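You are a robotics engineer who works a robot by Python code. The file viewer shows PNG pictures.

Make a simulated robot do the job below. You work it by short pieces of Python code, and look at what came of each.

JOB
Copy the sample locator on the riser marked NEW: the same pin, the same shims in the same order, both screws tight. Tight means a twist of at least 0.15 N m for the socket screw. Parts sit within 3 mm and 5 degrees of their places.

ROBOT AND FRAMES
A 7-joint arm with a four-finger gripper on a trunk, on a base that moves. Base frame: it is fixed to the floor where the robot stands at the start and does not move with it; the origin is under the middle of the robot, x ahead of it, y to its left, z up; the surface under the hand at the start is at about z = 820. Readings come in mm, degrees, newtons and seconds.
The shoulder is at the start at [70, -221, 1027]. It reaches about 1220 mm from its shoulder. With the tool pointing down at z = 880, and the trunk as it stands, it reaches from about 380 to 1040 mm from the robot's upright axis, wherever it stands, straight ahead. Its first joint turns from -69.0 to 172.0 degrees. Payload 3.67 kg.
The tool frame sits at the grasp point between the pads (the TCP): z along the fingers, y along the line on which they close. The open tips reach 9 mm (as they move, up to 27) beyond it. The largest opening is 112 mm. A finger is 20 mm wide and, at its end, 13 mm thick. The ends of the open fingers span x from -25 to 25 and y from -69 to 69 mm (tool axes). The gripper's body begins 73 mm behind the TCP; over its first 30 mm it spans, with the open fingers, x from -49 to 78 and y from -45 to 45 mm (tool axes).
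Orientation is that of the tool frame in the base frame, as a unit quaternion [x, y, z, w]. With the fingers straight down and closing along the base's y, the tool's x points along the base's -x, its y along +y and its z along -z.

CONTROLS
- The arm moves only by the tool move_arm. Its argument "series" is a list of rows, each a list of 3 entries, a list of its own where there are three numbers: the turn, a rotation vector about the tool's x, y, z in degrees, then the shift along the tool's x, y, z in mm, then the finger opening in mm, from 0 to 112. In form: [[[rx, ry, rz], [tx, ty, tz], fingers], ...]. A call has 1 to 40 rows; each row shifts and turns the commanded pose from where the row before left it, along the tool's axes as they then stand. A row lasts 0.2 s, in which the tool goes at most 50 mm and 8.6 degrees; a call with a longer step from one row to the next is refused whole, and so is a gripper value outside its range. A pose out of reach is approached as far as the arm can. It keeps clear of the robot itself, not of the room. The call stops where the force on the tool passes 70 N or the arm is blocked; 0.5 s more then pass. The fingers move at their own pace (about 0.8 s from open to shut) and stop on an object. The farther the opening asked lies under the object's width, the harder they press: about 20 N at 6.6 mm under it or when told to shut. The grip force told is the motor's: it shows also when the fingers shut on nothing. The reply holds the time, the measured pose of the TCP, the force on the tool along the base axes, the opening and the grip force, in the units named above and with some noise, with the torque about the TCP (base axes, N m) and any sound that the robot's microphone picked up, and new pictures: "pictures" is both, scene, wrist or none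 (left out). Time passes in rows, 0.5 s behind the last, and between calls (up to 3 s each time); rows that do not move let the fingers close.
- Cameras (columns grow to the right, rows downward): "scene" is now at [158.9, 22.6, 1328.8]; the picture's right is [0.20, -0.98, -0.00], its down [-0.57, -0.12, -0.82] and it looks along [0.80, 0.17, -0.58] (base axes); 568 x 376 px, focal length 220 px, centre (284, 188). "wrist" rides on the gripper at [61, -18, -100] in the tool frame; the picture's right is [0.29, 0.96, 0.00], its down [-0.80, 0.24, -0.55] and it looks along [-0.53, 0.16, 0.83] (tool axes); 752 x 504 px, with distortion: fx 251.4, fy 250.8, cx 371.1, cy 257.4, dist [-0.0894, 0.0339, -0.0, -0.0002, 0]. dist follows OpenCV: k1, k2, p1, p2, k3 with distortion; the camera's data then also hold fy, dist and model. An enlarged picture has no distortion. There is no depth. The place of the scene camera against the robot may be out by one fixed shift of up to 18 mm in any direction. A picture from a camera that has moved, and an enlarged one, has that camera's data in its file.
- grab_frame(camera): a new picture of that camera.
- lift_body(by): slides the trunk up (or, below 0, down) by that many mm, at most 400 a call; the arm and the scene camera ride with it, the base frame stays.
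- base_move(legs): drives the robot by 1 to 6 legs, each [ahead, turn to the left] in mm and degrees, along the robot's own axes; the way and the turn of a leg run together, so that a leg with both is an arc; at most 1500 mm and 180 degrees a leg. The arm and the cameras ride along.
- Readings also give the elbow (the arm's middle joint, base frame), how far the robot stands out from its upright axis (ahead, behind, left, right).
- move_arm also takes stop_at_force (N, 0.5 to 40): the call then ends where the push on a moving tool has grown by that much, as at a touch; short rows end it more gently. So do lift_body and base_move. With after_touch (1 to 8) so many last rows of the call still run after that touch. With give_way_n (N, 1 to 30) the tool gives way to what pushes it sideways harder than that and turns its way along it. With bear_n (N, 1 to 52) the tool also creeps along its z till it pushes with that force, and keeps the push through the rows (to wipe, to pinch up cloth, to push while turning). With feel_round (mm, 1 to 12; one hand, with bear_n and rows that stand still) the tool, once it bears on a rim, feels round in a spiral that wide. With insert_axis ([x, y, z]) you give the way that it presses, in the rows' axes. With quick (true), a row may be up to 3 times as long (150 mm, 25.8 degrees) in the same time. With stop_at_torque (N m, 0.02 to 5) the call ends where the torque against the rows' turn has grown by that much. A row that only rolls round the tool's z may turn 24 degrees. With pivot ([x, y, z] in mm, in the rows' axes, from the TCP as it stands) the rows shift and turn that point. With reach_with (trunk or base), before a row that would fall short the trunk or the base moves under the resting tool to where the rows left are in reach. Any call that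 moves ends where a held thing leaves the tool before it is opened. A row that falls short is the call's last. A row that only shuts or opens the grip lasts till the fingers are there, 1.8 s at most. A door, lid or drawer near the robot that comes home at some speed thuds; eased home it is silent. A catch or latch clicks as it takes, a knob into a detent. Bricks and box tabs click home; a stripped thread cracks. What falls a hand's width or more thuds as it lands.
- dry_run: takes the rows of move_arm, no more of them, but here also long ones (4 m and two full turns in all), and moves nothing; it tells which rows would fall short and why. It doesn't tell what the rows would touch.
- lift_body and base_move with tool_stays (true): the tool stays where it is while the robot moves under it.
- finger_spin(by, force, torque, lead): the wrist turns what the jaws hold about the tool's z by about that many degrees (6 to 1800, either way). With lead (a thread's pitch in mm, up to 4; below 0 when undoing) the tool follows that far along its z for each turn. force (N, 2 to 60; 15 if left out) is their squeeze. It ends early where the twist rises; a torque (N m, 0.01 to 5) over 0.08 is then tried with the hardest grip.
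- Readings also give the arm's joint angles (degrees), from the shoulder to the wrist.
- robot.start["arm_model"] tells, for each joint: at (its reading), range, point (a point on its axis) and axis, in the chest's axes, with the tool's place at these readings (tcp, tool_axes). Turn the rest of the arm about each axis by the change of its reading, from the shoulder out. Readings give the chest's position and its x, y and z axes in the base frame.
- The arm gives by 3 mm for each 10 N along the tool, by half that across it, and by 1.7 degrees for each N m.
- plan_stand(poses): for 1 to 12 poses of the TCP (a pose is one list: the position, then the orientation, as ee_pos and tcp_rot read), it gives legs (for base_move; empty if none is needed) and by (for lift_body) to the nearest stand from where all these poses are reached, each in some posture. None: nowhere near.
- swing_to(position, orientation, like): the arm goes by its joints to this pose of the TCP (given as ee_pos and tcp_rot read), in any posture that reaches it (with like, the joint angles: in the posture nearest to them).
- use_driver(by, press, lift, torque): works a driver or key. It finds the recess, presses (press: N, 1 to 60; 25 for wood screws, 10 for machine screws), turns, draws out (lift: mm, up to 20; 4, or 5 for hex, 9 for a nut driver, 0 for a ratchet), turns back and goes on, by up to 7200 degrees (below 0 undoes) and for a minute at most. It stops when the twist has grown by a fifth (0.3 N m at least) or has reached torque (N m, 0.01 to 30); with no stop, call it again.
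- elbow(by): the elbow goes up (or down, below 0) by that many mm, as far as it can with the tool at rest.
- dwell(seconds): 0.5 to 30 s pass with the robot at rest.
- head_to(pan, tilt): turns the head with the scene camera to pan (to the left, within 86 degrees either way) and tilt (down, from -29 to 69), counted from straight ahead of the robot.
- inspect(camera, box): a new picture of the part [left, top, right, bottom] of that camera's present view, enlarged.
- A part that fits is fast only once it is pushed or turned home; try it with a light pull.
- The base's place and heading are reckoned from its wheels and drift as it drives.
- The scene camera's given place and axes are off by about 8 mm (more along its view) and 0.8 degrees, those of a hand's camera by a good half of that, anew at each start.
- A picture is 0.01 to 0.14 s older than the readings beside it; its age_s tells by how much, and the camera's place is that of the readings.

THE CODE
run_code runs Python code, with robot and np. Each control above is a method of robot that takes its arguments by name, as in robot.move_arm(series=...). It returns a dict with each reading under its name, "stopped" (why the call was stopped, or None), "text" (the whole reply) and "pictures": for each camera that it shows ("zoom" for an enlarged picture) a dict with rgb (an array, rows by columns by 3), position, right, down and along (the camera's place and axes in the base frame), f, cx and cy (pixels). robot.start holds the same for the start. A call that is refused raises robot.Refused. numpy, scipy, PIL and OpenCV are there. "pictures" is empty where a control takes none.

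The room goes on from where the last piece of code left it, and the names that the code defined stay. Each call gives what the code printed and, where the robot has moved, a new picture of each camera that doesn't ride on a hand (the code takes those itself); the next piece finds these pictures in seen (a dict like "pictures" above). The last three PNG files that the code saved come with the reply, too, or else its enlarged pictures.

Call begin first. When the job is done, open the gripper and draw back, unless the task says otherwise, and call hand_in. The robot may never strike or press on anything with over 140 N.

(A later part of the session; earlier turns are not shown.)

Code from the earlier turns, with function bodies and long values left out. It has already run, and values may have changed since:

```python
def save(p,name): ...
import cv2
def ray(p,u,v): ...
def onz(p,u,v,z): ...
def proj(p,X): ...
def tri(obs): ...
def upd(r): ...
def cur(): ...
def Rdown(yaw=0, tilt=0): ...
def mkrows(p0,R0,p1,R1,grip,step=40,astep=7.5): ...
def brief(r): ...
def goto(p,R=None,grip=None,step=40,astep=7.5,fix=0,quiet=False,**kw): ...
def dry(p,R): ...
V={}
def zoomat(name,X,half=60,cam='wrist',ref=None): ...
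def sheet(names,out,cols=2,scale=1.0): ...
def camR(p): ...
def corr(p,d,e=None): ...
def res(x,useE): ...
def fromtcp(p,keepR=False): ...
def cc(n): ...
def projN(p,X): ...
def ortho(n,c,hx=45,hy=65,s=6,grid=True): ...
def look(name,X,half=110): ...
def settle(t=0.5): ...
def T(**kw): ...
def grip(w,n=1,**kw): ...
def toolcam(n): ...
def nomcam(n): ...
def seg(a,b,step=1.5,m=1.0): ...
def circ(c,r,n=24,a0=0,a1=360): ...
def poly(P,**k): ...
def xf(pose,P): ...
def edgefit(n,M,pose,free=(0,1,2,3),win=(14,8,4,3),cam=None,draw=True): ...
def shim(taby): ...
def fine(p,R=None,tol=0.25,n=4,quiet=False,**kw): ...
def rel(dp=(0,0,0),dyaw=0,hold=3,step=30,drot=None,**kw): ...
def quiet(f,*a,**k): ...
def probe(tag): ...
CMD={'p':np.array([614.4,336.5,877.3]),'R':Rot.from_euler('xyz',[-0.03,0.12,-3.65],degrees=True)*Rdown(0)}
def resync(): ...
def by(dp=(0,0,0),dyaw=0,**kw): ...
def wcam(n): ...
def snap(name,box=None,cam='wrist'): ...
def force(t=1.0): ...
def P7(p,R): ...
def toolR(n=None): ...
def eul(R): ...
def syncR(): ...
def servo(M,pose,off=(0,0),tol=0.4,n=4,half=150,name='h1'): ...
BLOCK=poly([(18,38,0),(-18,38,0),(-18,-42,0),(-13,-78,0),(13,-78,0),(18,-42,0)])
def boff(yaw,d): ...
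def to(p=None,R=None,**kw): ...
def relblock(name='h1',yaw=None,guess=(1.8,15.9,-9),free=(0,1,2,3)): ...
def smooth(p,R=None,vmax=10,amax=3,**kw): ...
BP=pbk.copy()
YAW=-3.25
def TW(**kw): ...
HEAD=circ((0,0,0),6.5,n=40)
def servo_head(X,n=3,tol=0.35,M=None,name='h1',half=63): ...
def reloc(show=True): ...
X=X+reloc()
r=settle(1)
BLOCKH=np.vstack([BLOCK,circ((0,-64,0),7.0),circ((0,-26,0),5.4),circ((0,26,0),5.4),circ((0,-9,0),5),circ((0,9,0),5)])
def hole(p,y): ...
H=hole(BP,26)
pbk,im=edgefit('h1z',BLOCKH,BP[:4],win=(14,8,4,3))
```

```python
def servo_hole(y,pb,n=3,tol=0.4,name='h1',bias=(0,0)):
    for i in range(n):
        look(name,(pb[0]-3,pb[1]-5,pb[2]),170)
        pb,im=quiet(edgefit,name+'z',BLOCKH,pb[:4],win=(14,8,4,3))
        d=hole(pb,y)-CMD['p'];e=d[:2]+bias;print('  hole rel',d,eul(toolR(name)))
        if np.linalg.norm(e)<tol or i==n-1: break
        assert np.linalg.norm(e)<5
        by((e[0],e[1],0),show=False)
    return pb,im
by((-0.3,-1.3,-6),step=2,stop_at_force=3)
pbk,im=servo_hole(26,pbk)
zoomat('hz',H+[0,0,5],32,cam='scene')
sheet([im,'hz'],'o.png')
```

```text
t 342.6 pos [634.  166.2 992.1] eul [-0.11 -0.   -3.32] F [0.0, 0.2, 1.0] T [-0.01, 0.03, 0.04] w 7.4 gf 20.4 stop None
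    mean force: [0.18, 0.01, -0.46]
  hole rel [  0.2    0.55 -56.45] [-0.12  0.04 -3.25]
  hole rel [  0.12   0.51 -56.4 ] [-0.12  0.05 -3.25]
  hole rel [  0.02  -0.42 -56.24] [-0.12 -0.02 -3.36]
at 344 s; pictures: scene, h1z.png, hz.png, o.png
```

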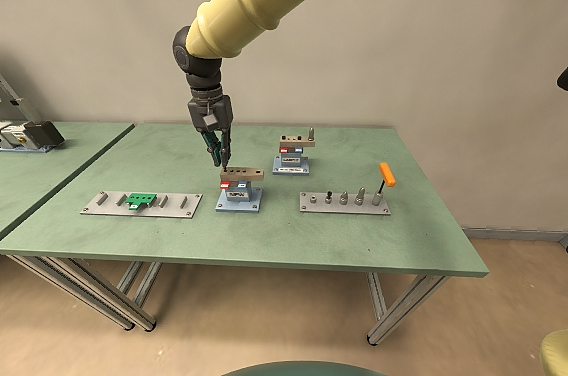

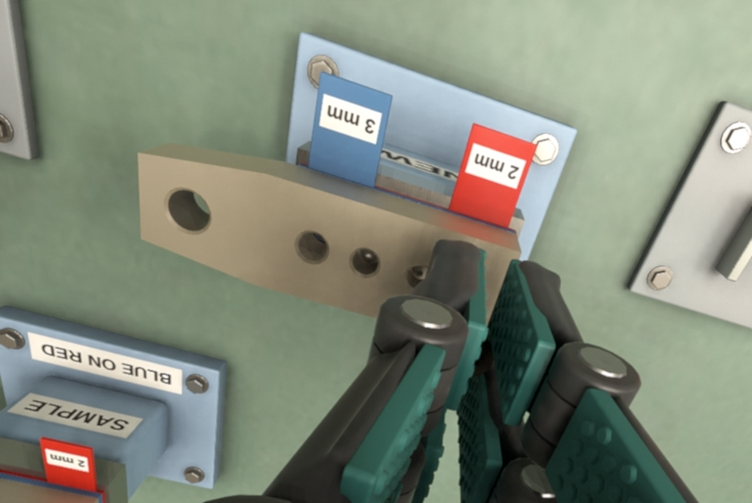

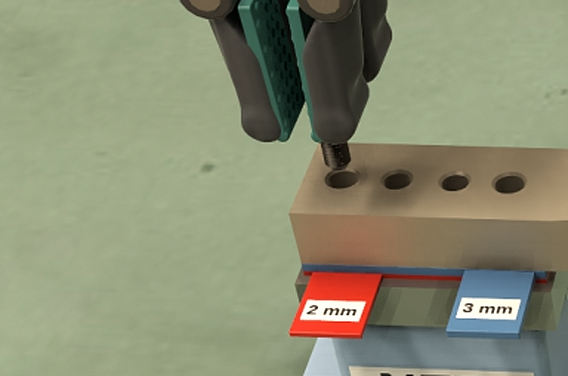

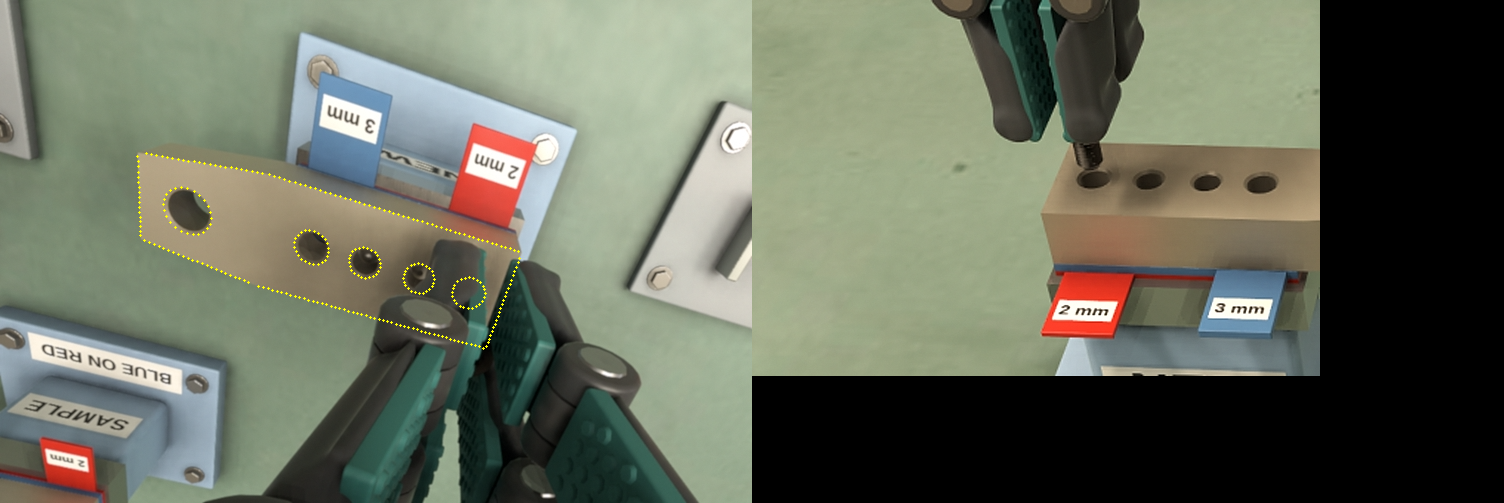

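```python
r=by((0,-0.2,-12),step=1,stop_at_force=3)
force()
pbk,im=servo_hole(26,pbk,n=1)
zoomat('hz',H+[0,0,5],32,cam='scene')
sheet([im,'hz'],'o.png')
```

```text
t 347.2 pos [635.1 166.2 981.4] eul [-0.11 -0.   -3.32] F [-0.2, -0.3, -0.9] T [-0.03, -0.01, -0.03] w 7.4 gf 19.5 stop None
    mean force: [-0.06, -0.12, 0.21]
mean F [0.02, -0.17, -0.22] T [0.0, -0.03, -0.01] pos [635.1, 166.2, 981.5]
  hole rel [ -0.01  -0.57 -45.47] [-0.11 -0.07 -3.27]
at 348 s; pictures: scene, h1z.png, hz.png, o.png
```

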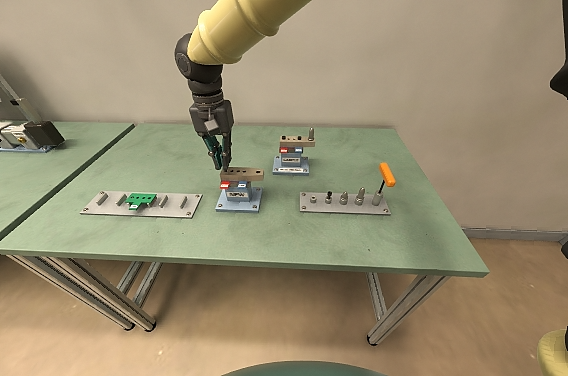

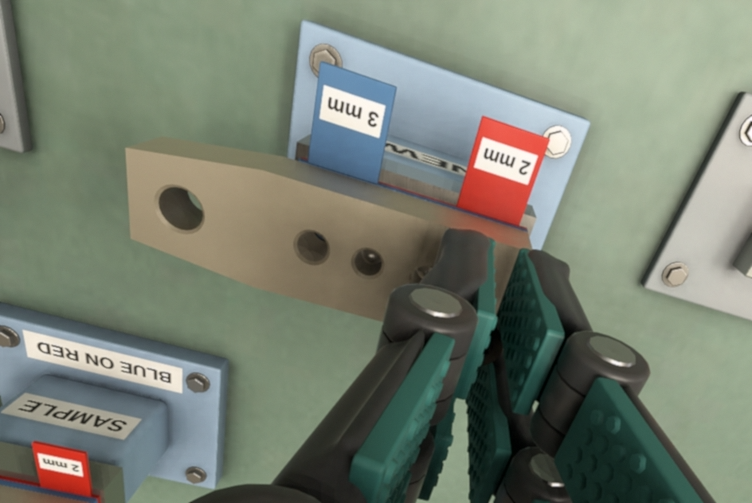

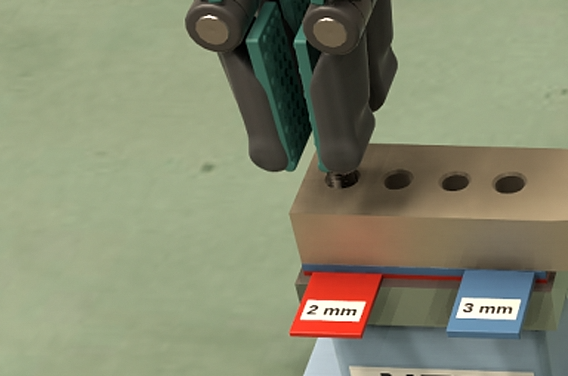

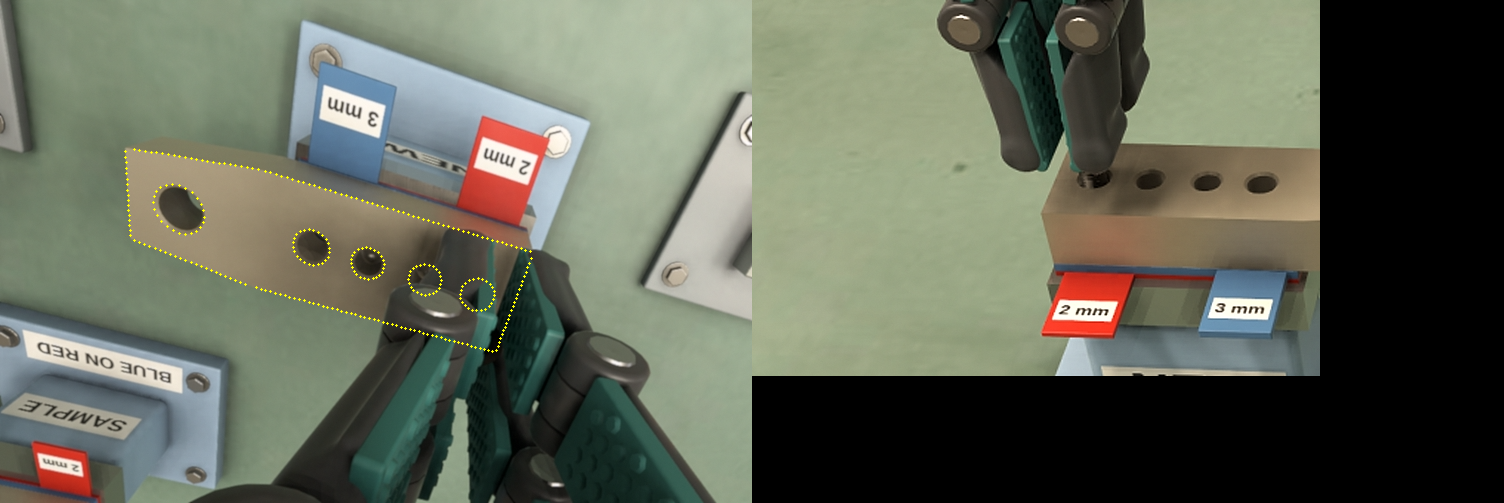

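```python
r=by((0,-0.3,-22),step=1,stop_at_force=3)
force()
pbk,im=servo_hole(26,np.r_[hole(np.r_[CMD['p'][:2],935.5,YAW],-26),YAW],n=1)
zoomat('hz',H+[0,0,5],32,cam='scene')
sheet([im,'hz'],'o.png')
```

```text
t 352.8 pos [635.5 167.8 962.5] eul [-0.11 -0.   -3.32] F [-0.7, 0.6, 0.0] T [-0.01, 0.02, -0.02] w 7.4 gf 20.5 stop stopped in row 20: the force on the tool changed by as much as was asked; the commanded pose now lies on the row's line, as far along as the tool got
mean F [-0.36, 0.16, 0.54] T [-0.01, 0.0, -0.02] pos [635.5, 167.8, 962.5]
  hole rel [  0.16  -0.35 -25.98] [-0.11 -0.1  -3.4 ]
at 354 s; pictures: scene, h1z.png, hz.png, o.png
```

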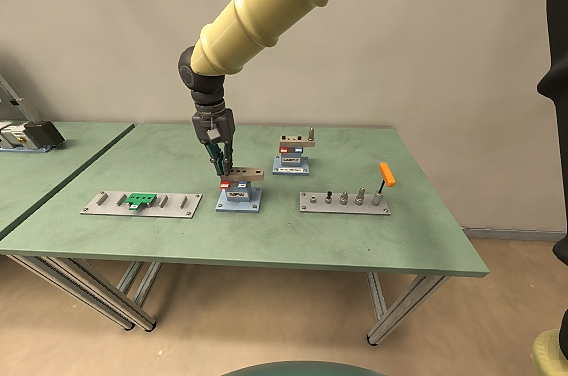

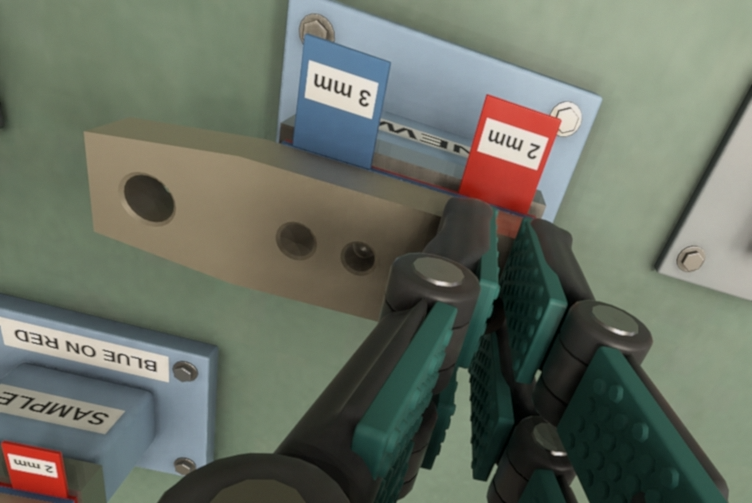

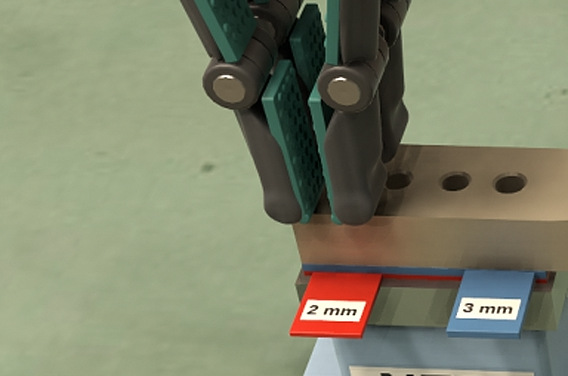

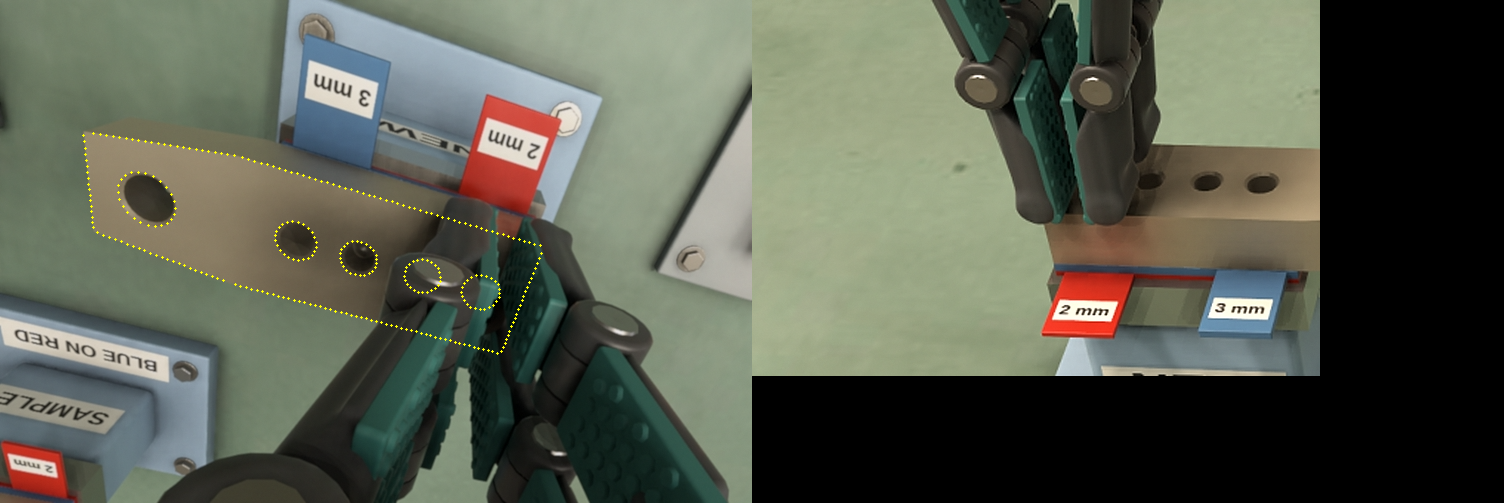

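```python
grip(34,3)
by((0,0,14),step=5)
Hn=hole(pbk,26)
look('h1',(pbk[0]-3,pbk[1]-5,pbk[2]),170);pbk,im=edgefit('h1z',BLOCKH,pbk[:4],win=(14,8,4,3));Hn=hole(pbk,26)
look('h2',Hn+[0,0,12],63)
ph,im2=edgefit('h2z',HEAD,(*(Hn+[0,0,12]),0),free=(0,1,2),win=(25,14,8,4,3));print('head rel hole',ph[:3]-Hn)
zoomat('hz',H+[0,0,5],32,cam='scene')
sheet([im,im2,'hz'],'o.png')
```

```text
t 355.9 pos [637.  166.7 977.8] eul [-0.11 -0.   -3.32] F [-0.3, -1.1, 0.4] T [0.01, -0.01, 0.02] w 34.1 gf 0.1 stop None
    mean force: [-0.11, -0.17, 0.11]
h1z pose [633.46 141.19 935.74  -3.3    0.     0.  ] n 254 / 312 inl 212 med 0.25
h2z pose [638.96 168.35 940.14   0.     0.     0.  ] n 36 / 40 inl 26 med 0.66
head rel hole [4.  1.2 4.4]
at 356 s; pictures: scene, h2z.png, hz.png, o.png
```

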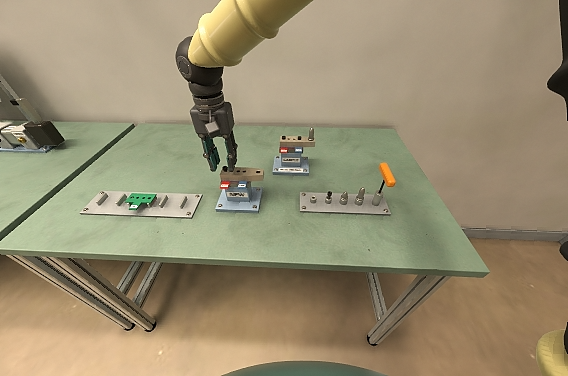

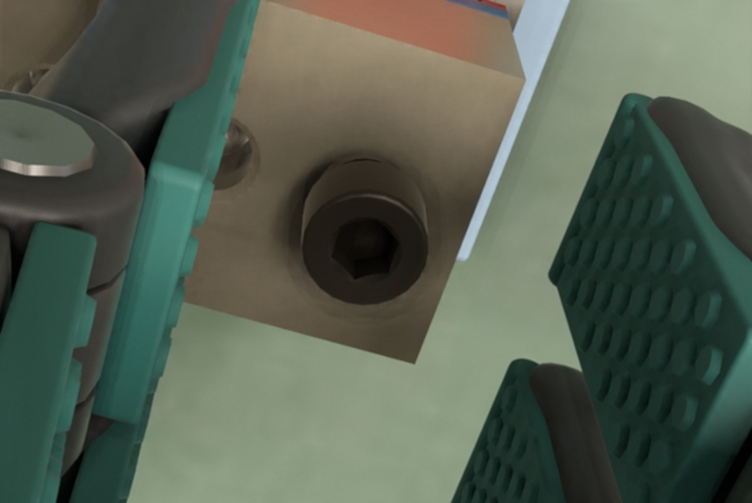

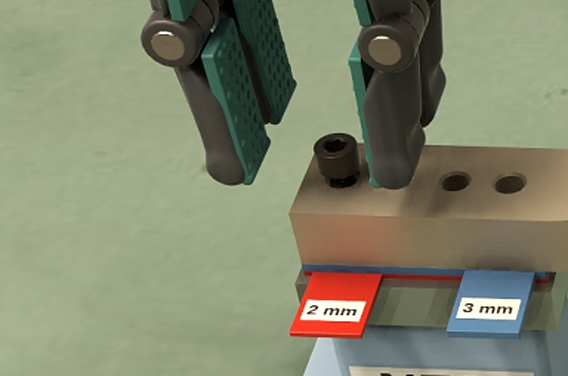

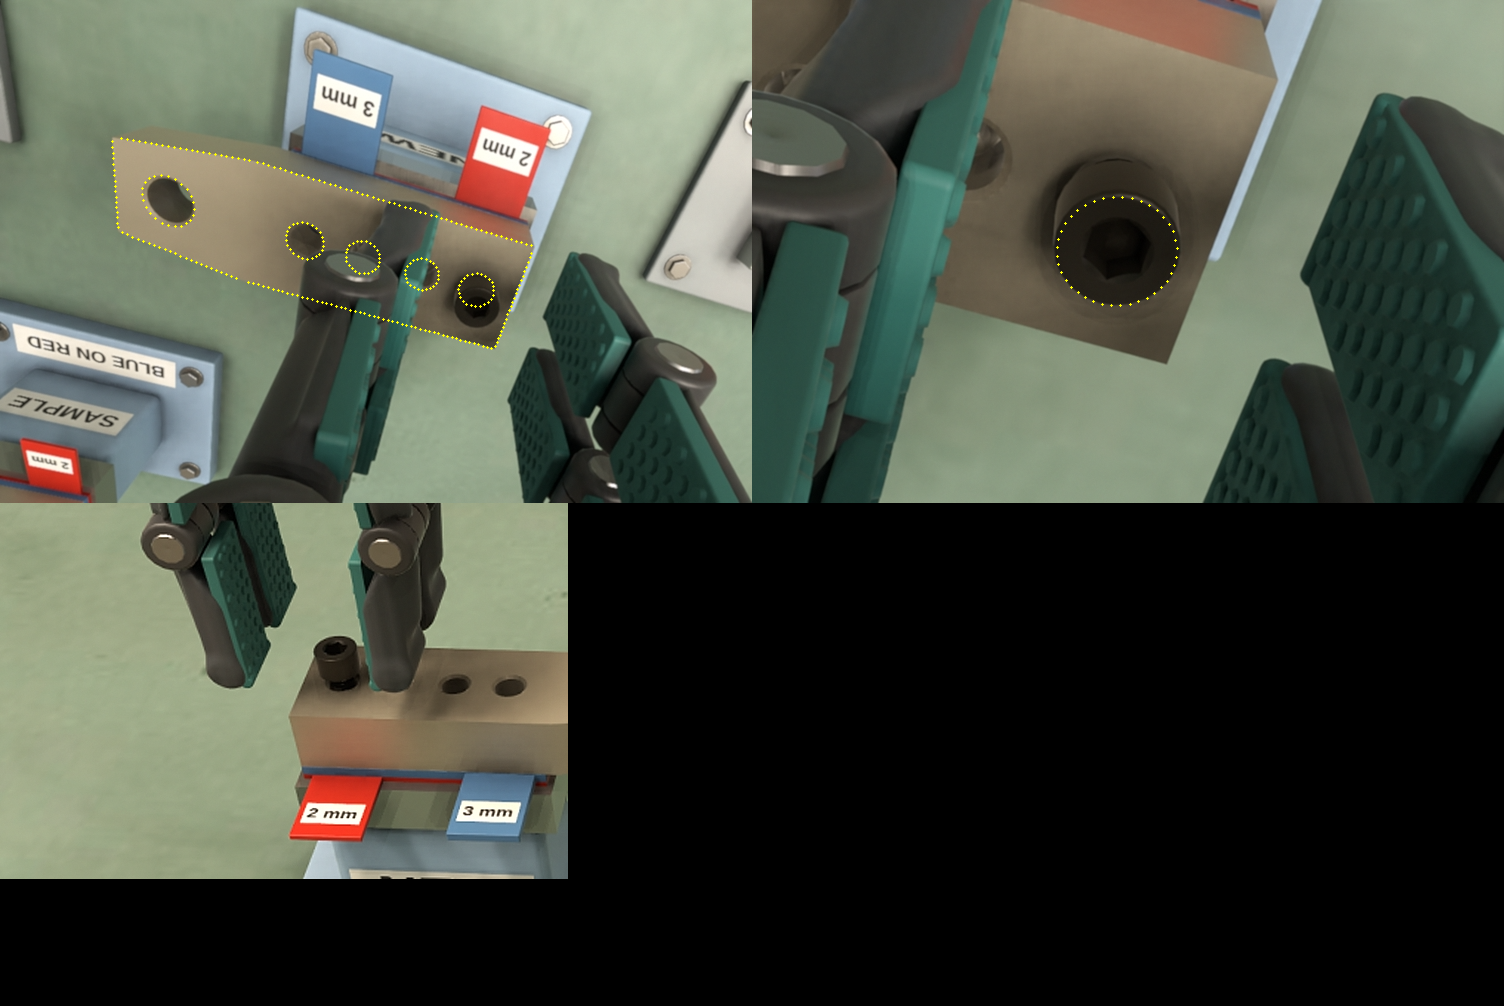

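```python
to((Hn[0],Hn[1],Hn[2]+31),step=4,stop_at_force=4)
pbk,im=servo_hole(26,pbk,n=3)
grip(18,1)
r=grip(0,1);r=settle(0.5);brief(r)
r=upd(robot.finger_spin(by=720,force=15,lead=1.25));print(r['text'])
```

```text
t 357.1 pos [634.  166.  966.8] eul [-0.11 -0.   -3.32] F [0.6, 0.6, 0.3] T [0.0, 0.02, 0.0] w 34.1 gf 0.0 stop None
    mean force: [0.02, 0.37, -0.41]
  hole rel [  0.98  -0.2  -30.21] [-0.2   0.05 -3.33]
  hole rel [ -0.1   -0.05 -29.95] [-0.11 -0.02 -3.26]
t 359.9 pos [636.1 166.2 966.1] eul [-0.12  0.11 -3.32] F [-0.9, -0.3, 0.3] T [-0.01, 0.01, -0.04] w 7.8 gf 20.2 stop None
t: 407.0
ee_pos: [636.9, 167.5, 962.3]
tcp_rot: [0.035, 0.999, 0.003, -0.003]
ft_force: [0.0, -0.3, -0.1]
mean force: [-0.36, -0.7, -0.54]
ft_torque: [-0.01, -0.02, 0.0]
width: 13.7
gripper_force: 0.0
joint angles: [149.9, -10.0, 37.7, 98.8, -13.1, -52.1, 48.9]
elbow: [351.1, -115.1, 1449.0]
trunk travel left (down, up): [-473.0, 367.0]
robot x, y, heading: [2.2, -3.4, -0.5]
stands out: [704.0, 280.0, 300.0, 300.0]
chest position: [0.7, -0.7, 1025.3]
chest axes: [[0.9999, -0.0123, -0.0002], [0.0123, 0.9999, 0.0001], [0.0002, -0.0001, 1.0]]
head pan, tilt: [-0.1, 41.9]
fingers rolled: 720.0
strokes: 5
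at 407 s; pictures: scene, h1.png, h1z.png
```

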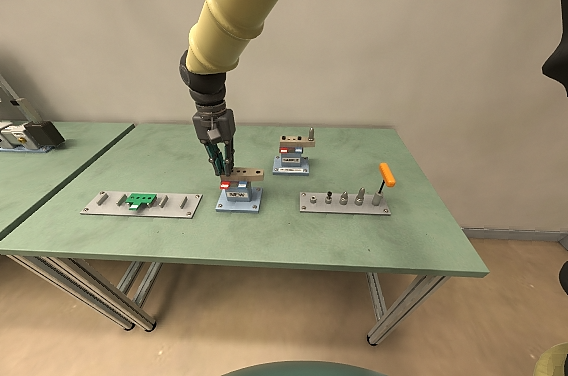

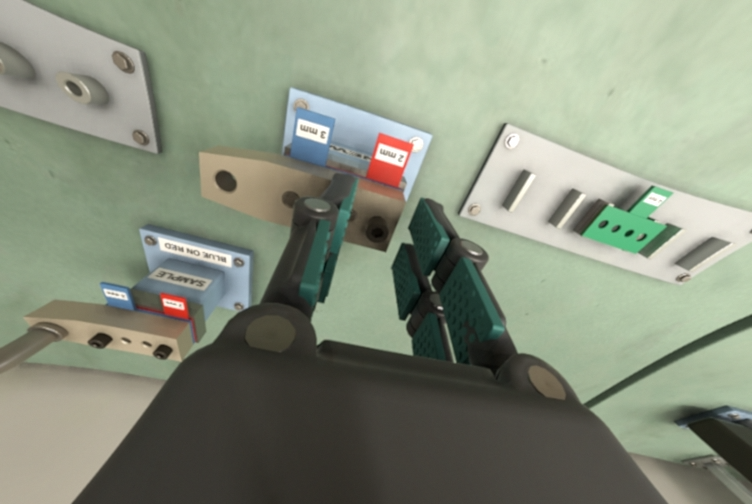

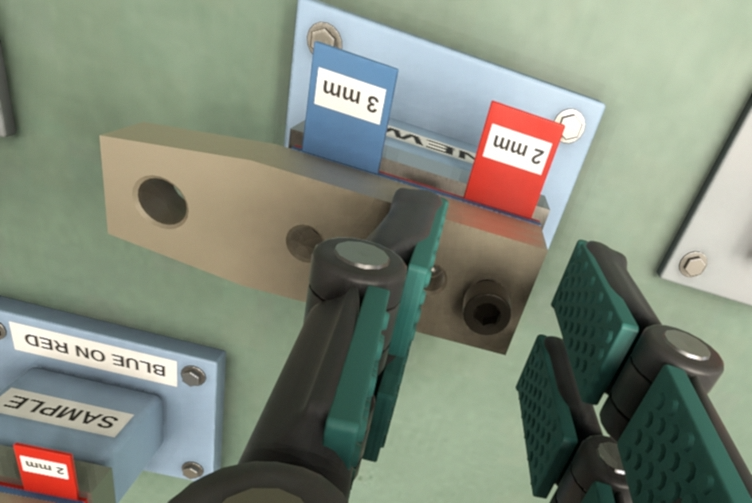

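```python
resync();reloc();syncR()
grip(34,2)
by((0,0,14),step=5)
zoomat('hz',H+[0,0,5],32,cam='scene')
look('h1',(pbk[0]-3,pbk[1]-5,pbk[2]),170);pbk,im=edgefit('h1z',BLOCKH,pbk[:4],win=(14,8,4,3));Hn=hole(pbk,26)
def headheight(Hn,name='h2',guess=11):
    look(name,Hn+[0,0,10],63)
    ph,im2=edgefit(name+'z',circ((0,0,0),6.5,n=40),(*(Hn+[0,0,guess]),0),free=(2,),win=(20,12,6,3));print('head over block',ph[2]-Hn[2]);return im2
im2=headheight(Hn)
sheet([im2,'hz'],'o.png')
```

```text
reloc [-1.89 -0.68  0.06]
t 408.9 pos [635.6 166.  975.7] eul [ 0.45  0.36 -4.01] F [-0.4, -0.1, 0.2] T [0.0, 0.01, 0.03] w 33.8 gf 0.0 stop None
    mean force: [-0.44, 0.02, 0.07]
h1z pose [632.84 140.79 937.48  -3.36   0.     0.  ] n 256 / 312 inl 214 med 0.24
h2z pose [634.36 166.74 947.46   0.     0.     0.  ] n 40 / 40 inl 25 med 0.72
head over block 9.978163796220088
at 409 s; pictures: scene, h2.png, h2z.png, o.png
```

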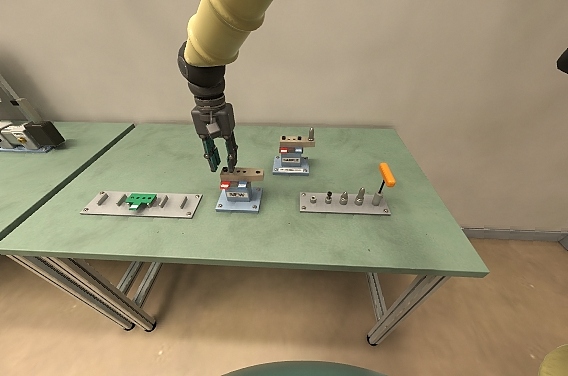

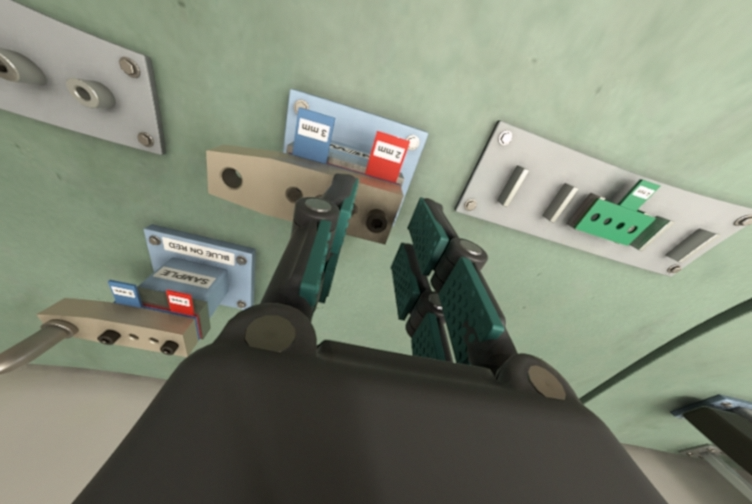

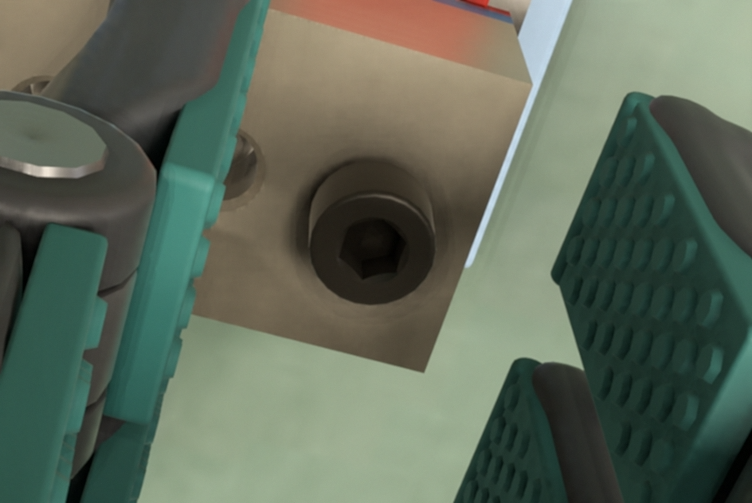

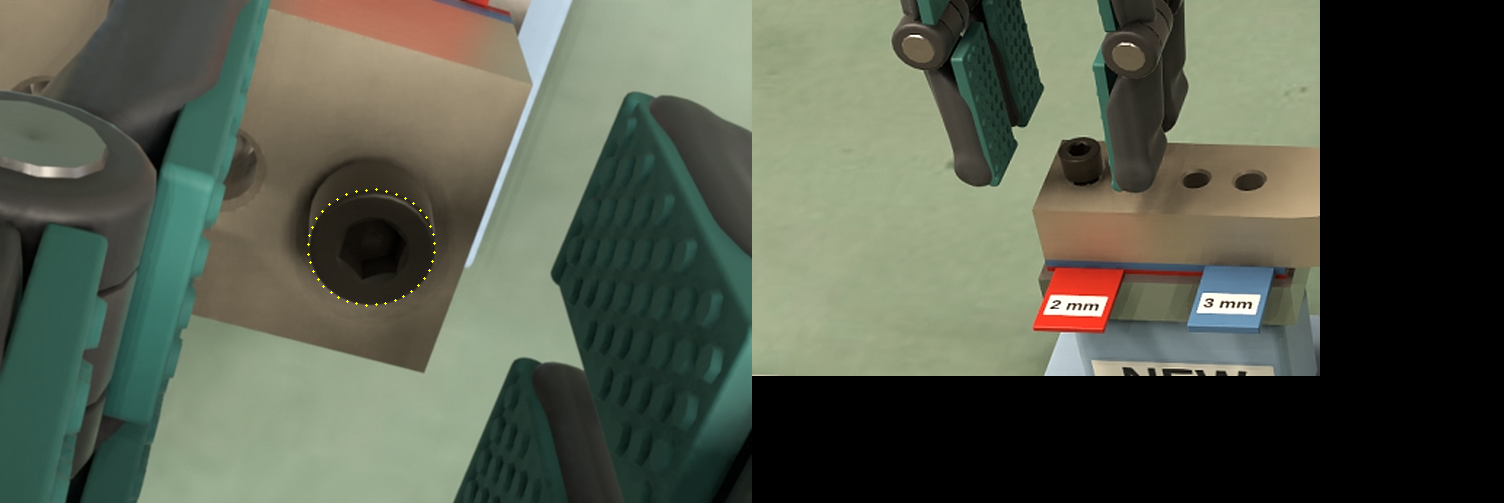

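```python
BP=pbk.copy()
to((635,166,1010),Rdown(YAW),show=False)
to((665,-115,1010),show=False)
to((665,-115,930),show=False);reloc();syncR()
X=np.array([617,-126,866.])
look('a1',X,70)
p1,im1=edgefit('a1z',HEAD,(*X,0),free=(0,1),win=(30,14,8,4,3))
to((p1[0],p1[1],905),Rdown(YAW),step=12)
look('a2',p1[:3],70)
p2,im2=edgefit('a2z',HEAD,(*p1[:3],0),free=(0,1),win=(24,14,8,4,3))
X,e=tri([(wcam('a1z'),*proj(wcam('a1z'),p1[:3])),(wcam('a2z'),*proj(wcam('a2z'),p2[:3]))]);print(X,e)
sheet([im1,im2],'o.png')
```

```text
reloc [ 0.03 -0.22 -0.64]
a1z pose [ 615.85 -126.18  866.      0.      0.      0.  ] n 40 / 40 inl 35 med 0.24
t 415.1 pos [ 615.3 -126.8  906.6] eul [-0.    0.11 -3.21] F [-0.5, -0.5, 0.1] T [0.0, 0.03, -0.02] w 33.8 gf 0.1 stop None
    mean force: [-0.05, -0.17, -0.13]
a2z pose [ 615.48 -125.61  866.      0.      0.      0.  ] n 40 / 40 inl 36 med 0.46
[ 615.83 -125.84  865.39] [0.32, 0.32]
at 415 s; pictures: scene, a2.png, a2z.png, o.png
```

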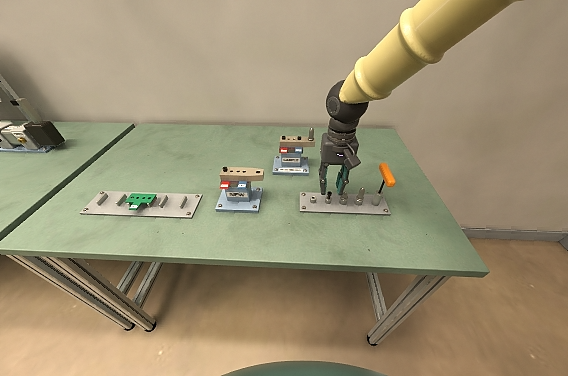

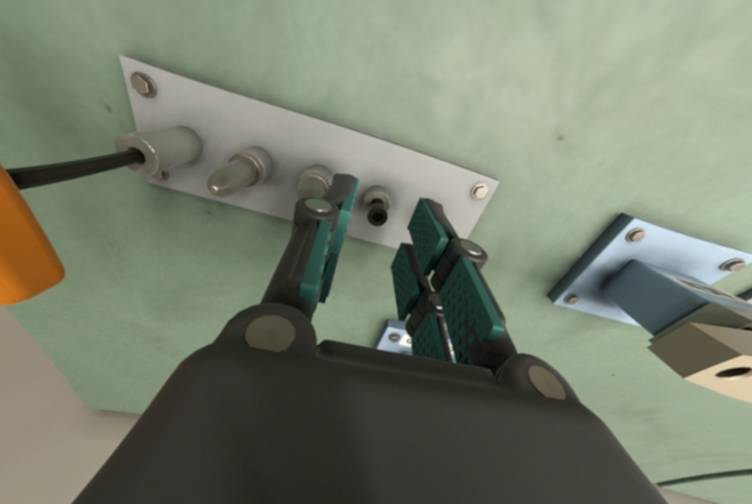

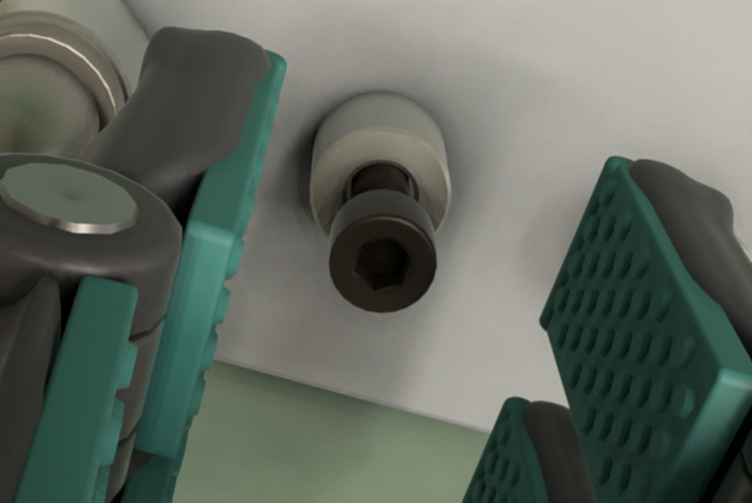

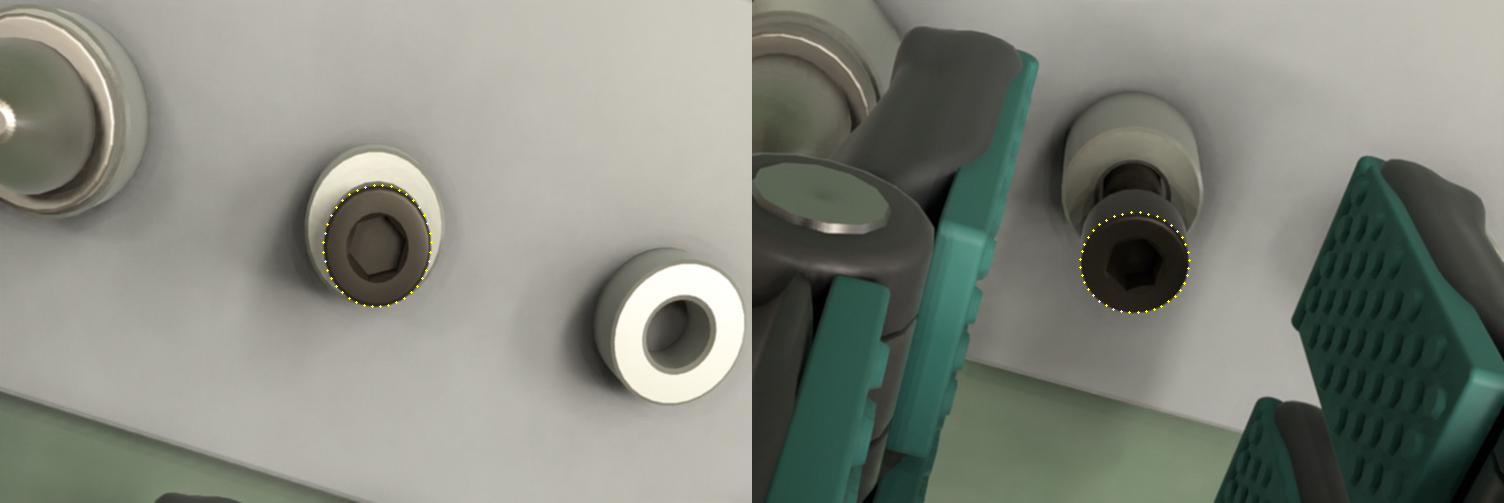

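```python
grip(28,1)
to((X[0],X[1],X[2]+17.5),step=4,stop_at_force=4)
X,im2=servo_head(X,n=3,tol=0.5)
grip(18,1)
r=grip(0,1);r=settle(0.6);brief(r)
assert 6<r['width']<9.5 and r['gripper_force']>15
by((0,0,25),step=3,stop_at_force=5)
smooth((600,-60,960),vmax=15)
smooth((600,-20,1010),vmax=15)
zoomat('hz1',CMD['p']+[0,0,-30],40,cam='scene')
smooth((600,-20,1010),Rdown(YAW+90),amax=7)
zoomat('hz2',CMD['p']+[0,0,-30],40,cam='scene')
sheet([cv2.resize(V[n]['rgb'],None,fx=1.4,fy=1.4,interpolation=cv2.INTER_CUBIC) for n in ['hz1','hz2']],'o.png')
```

```text
t 417.5 pos [ 615.3 -127.   883.7] eul [-0.    0.11 -3.21] F [0.6, 0.5, 0.3] T [0.01, 0.0, 0.0] w 27.5 gf 0.1 stop None
    mean force: [0.12, 0.34, -0.35]
h1z pose [ 616.67 -126.35  865.39    0.      0.      0.  ] n 40 / 40 inl 35 med 0.23
h1z pose [ 617.41 -126.46  865.39    0.      0.      0.  ] n 40 / 40 inl 35 med 0.37
h1z pose [ 617.07 -126.03  865.39    0.      0.      0.  ] n 40 / 40 inl 34 med 0.53
  resid [-0.34  0.42] rel z -17.5 [ 0.02  0.17 -3.04]
t 421.4 pos [ 617.  -125.4  882.9] eul [-0.    0.11 -3.21] F [-0.2, -0.7, 0.0] T [-0.01, 0.01, 0.03] w 7.7 gf 19.6 stop None
t 423.8 pos [ 616.5 -125.8  908.7] eul [-0.    0.11 -3.21] F [-0.1, -0.2, -0.1] T [0.0, 0.0, -0.01] w 7.7 gf 19.9 stop None
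    mean force: [0.4, 0.09, -0.41]
t 426.1 pos [600.5 -61.7 961.4] eul [ 0.11  0.12 -3.21] F [-0.7, -0.2, 0.3] T [0.04, 0.0, 0.0] w 7.7 gf 20.1 stop None
t 428.0 pos [ 599.9  -21.7 1012.1] eul [-0.    0.11 -3.21] F [0.8, -0.7, -0.6] T [0.0, -0.03, 0.01] w 7.7 gf 20.3 stop None
t 432.7 pos [ 600.3  -21.4 1011.7] eul [ 0.16  0.17 86.76] F [0.0, -0.1, -0.2] T [0.0, 0.0, -0.01] w 7.7 gf 19.5 stop None
at 433 s; pictures: scene, hz1.png, hz2.png, o.png
```

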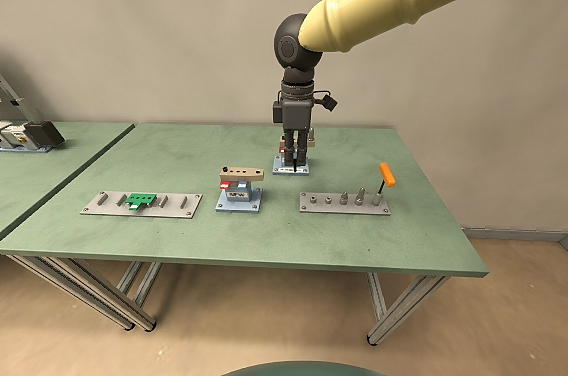

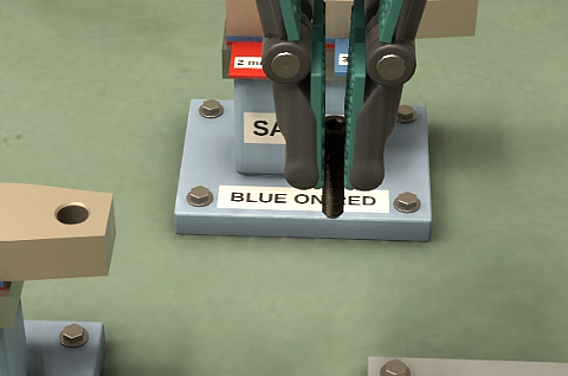

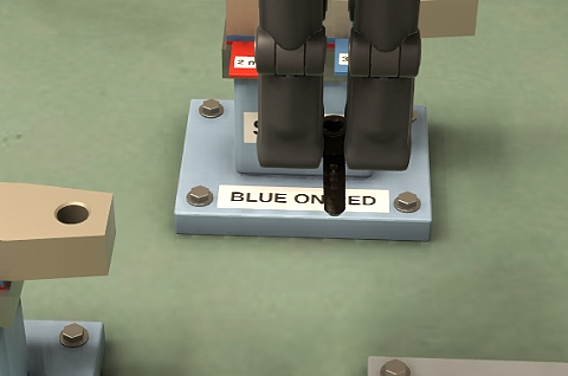

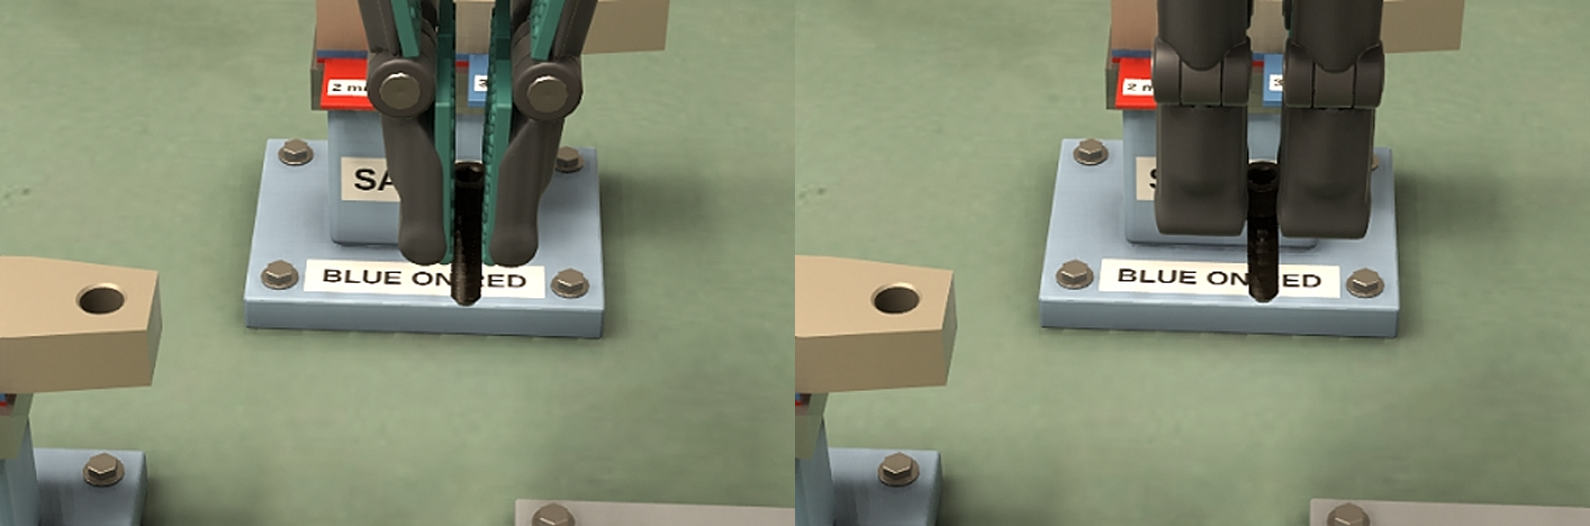

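```python
H=hole(BP,-26)
smooth((H[0],H[1],1015),Rdown(YAW),vmax=20,amax=7)
reloc();syncR()
to((H[0],H[1],1000),Rdown(YAW),step=6)
pbk,im=servo_hole(-26,BP,bias=(0.4,0))
by((0,0,-5),step=2,stop_at_force=3)
pbk,im=servo_hole(-26,pbk,bias=(0.4,0))
zoomat('hz',H+[0,0,5],32,cam='scene')
sheet([im,'hz'],'o.png')
```

```text
t 437.4 pos [ 632.4  114.5 1015.2] eul [-0.12  0.23 -3.32] F [-0.3, 0.4, 0.0] T [0.01, 0.01, 0.0] w 7.7 gf 19.9 stop None
reloc [ 1.51 -0.06  0.93]
t 438.5 pos [630.3 115.6 999.8] eul [ 0.35 -0.1  -3.21] F [-1.2, 0.3, 0.2] T [-0.01, 0.01, -0.04] w 7.7 gf 20.3 stop None
    mean force: [0.48, -0.05, -0.04]
  hole rel [  2.01  -0.96 -64.19] [ 0.42 -0.21 -3.06]
  hole rel [ -0.2    0.22 -63.96] [ 0.38 -0.09 -3.11]
t 440.4 pos [631.6 114.4 995.2] eul [ 0.35 -0.1  -3.21] F [-0.9, -0.1, 0.5] T [0.01, 0.0, 0.0] w 7.7 gf 19.7 stop None
    mean force: [0.0, 0.17, 0.16]
  hole rel [ -0.4    0.29 -58.82] [ 0.53 -0.19 -3.16]
at 440 s; pictures: scene, h1z.png, hz.png, o.png
```

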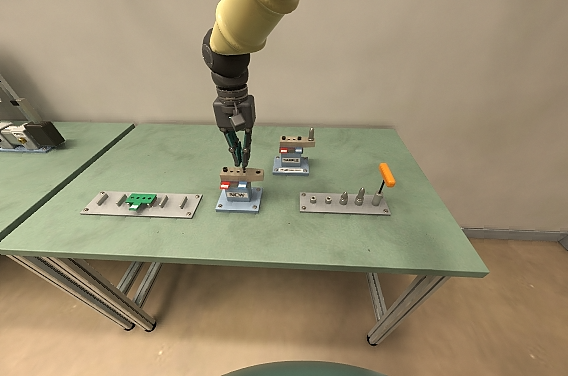

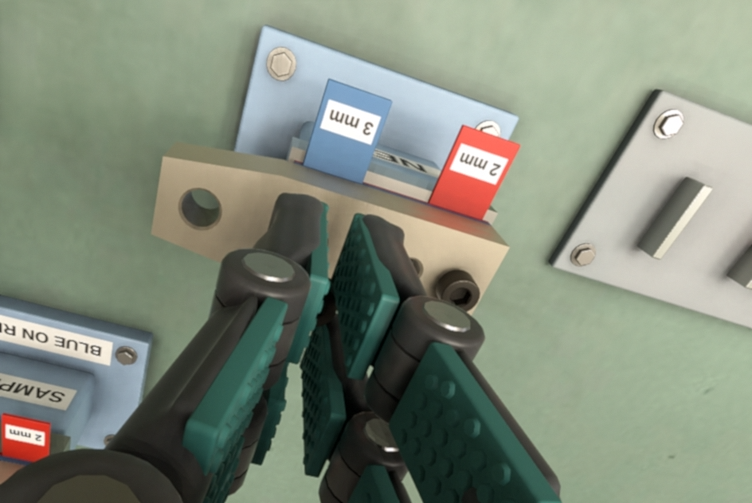

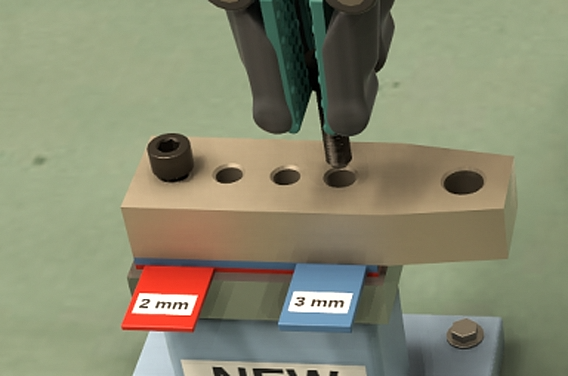

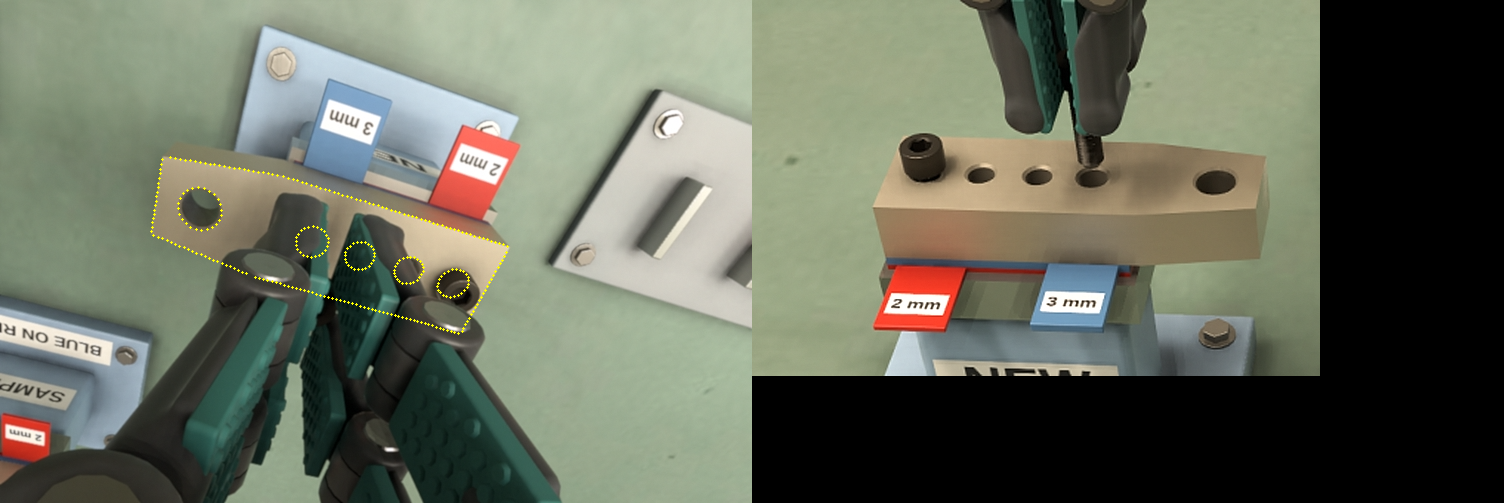

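```python
r=by((0,0,-12),step=1,stop_at_force=3)
pbk,im=servo_hole(-26,pbk,n=1)
if not r['stopped']:
    r=by((0,0,-24),step=1,stop_at_force=3)
force()
pbk,im=servo_hole(-26,pbk,n=1)
zoomat('hz',H+[0,0,5],32,cam='scene')
sheet([im,'hz'],'o.png')
```

```text
t 443.4 pos [631.5 114.3 983.3] eul [ 0.35 -0.1  -3.21] F [0.4, -0.7, -0.9] T [-0.01, 0.02, 0.01] w 7.7 gf 19.6 stop None
    mean force: [0.14, 0.44, -0.58]
  hole rel [  0.21  -0.02 -46.95] [ 0.45 -0.1  -3.24]
t 447.9 pos [632.4 113.3 965.1] eul [ 0.35 -0.1  -3.21] F [0.1, 1.1, 0.8] T [0.05, 0.0, -0.02] w 7.7 gf 20.5 stop stopped in row 20: the force on the tool changed by as much as was asked; the commanded pose now lies on the row's line, as far along as the tool got
mean F [-0.36, 2.44, 0.28] T [0.04, -0.02, 0.01] pos [632.4, 113.3, 965.1]
  hole rel [  0.07  -0.01 -28.18] [ 0.55 -0.11 -3.11]
at 449 s; pictures: scene, h1z.png, hz.png, o.png
```

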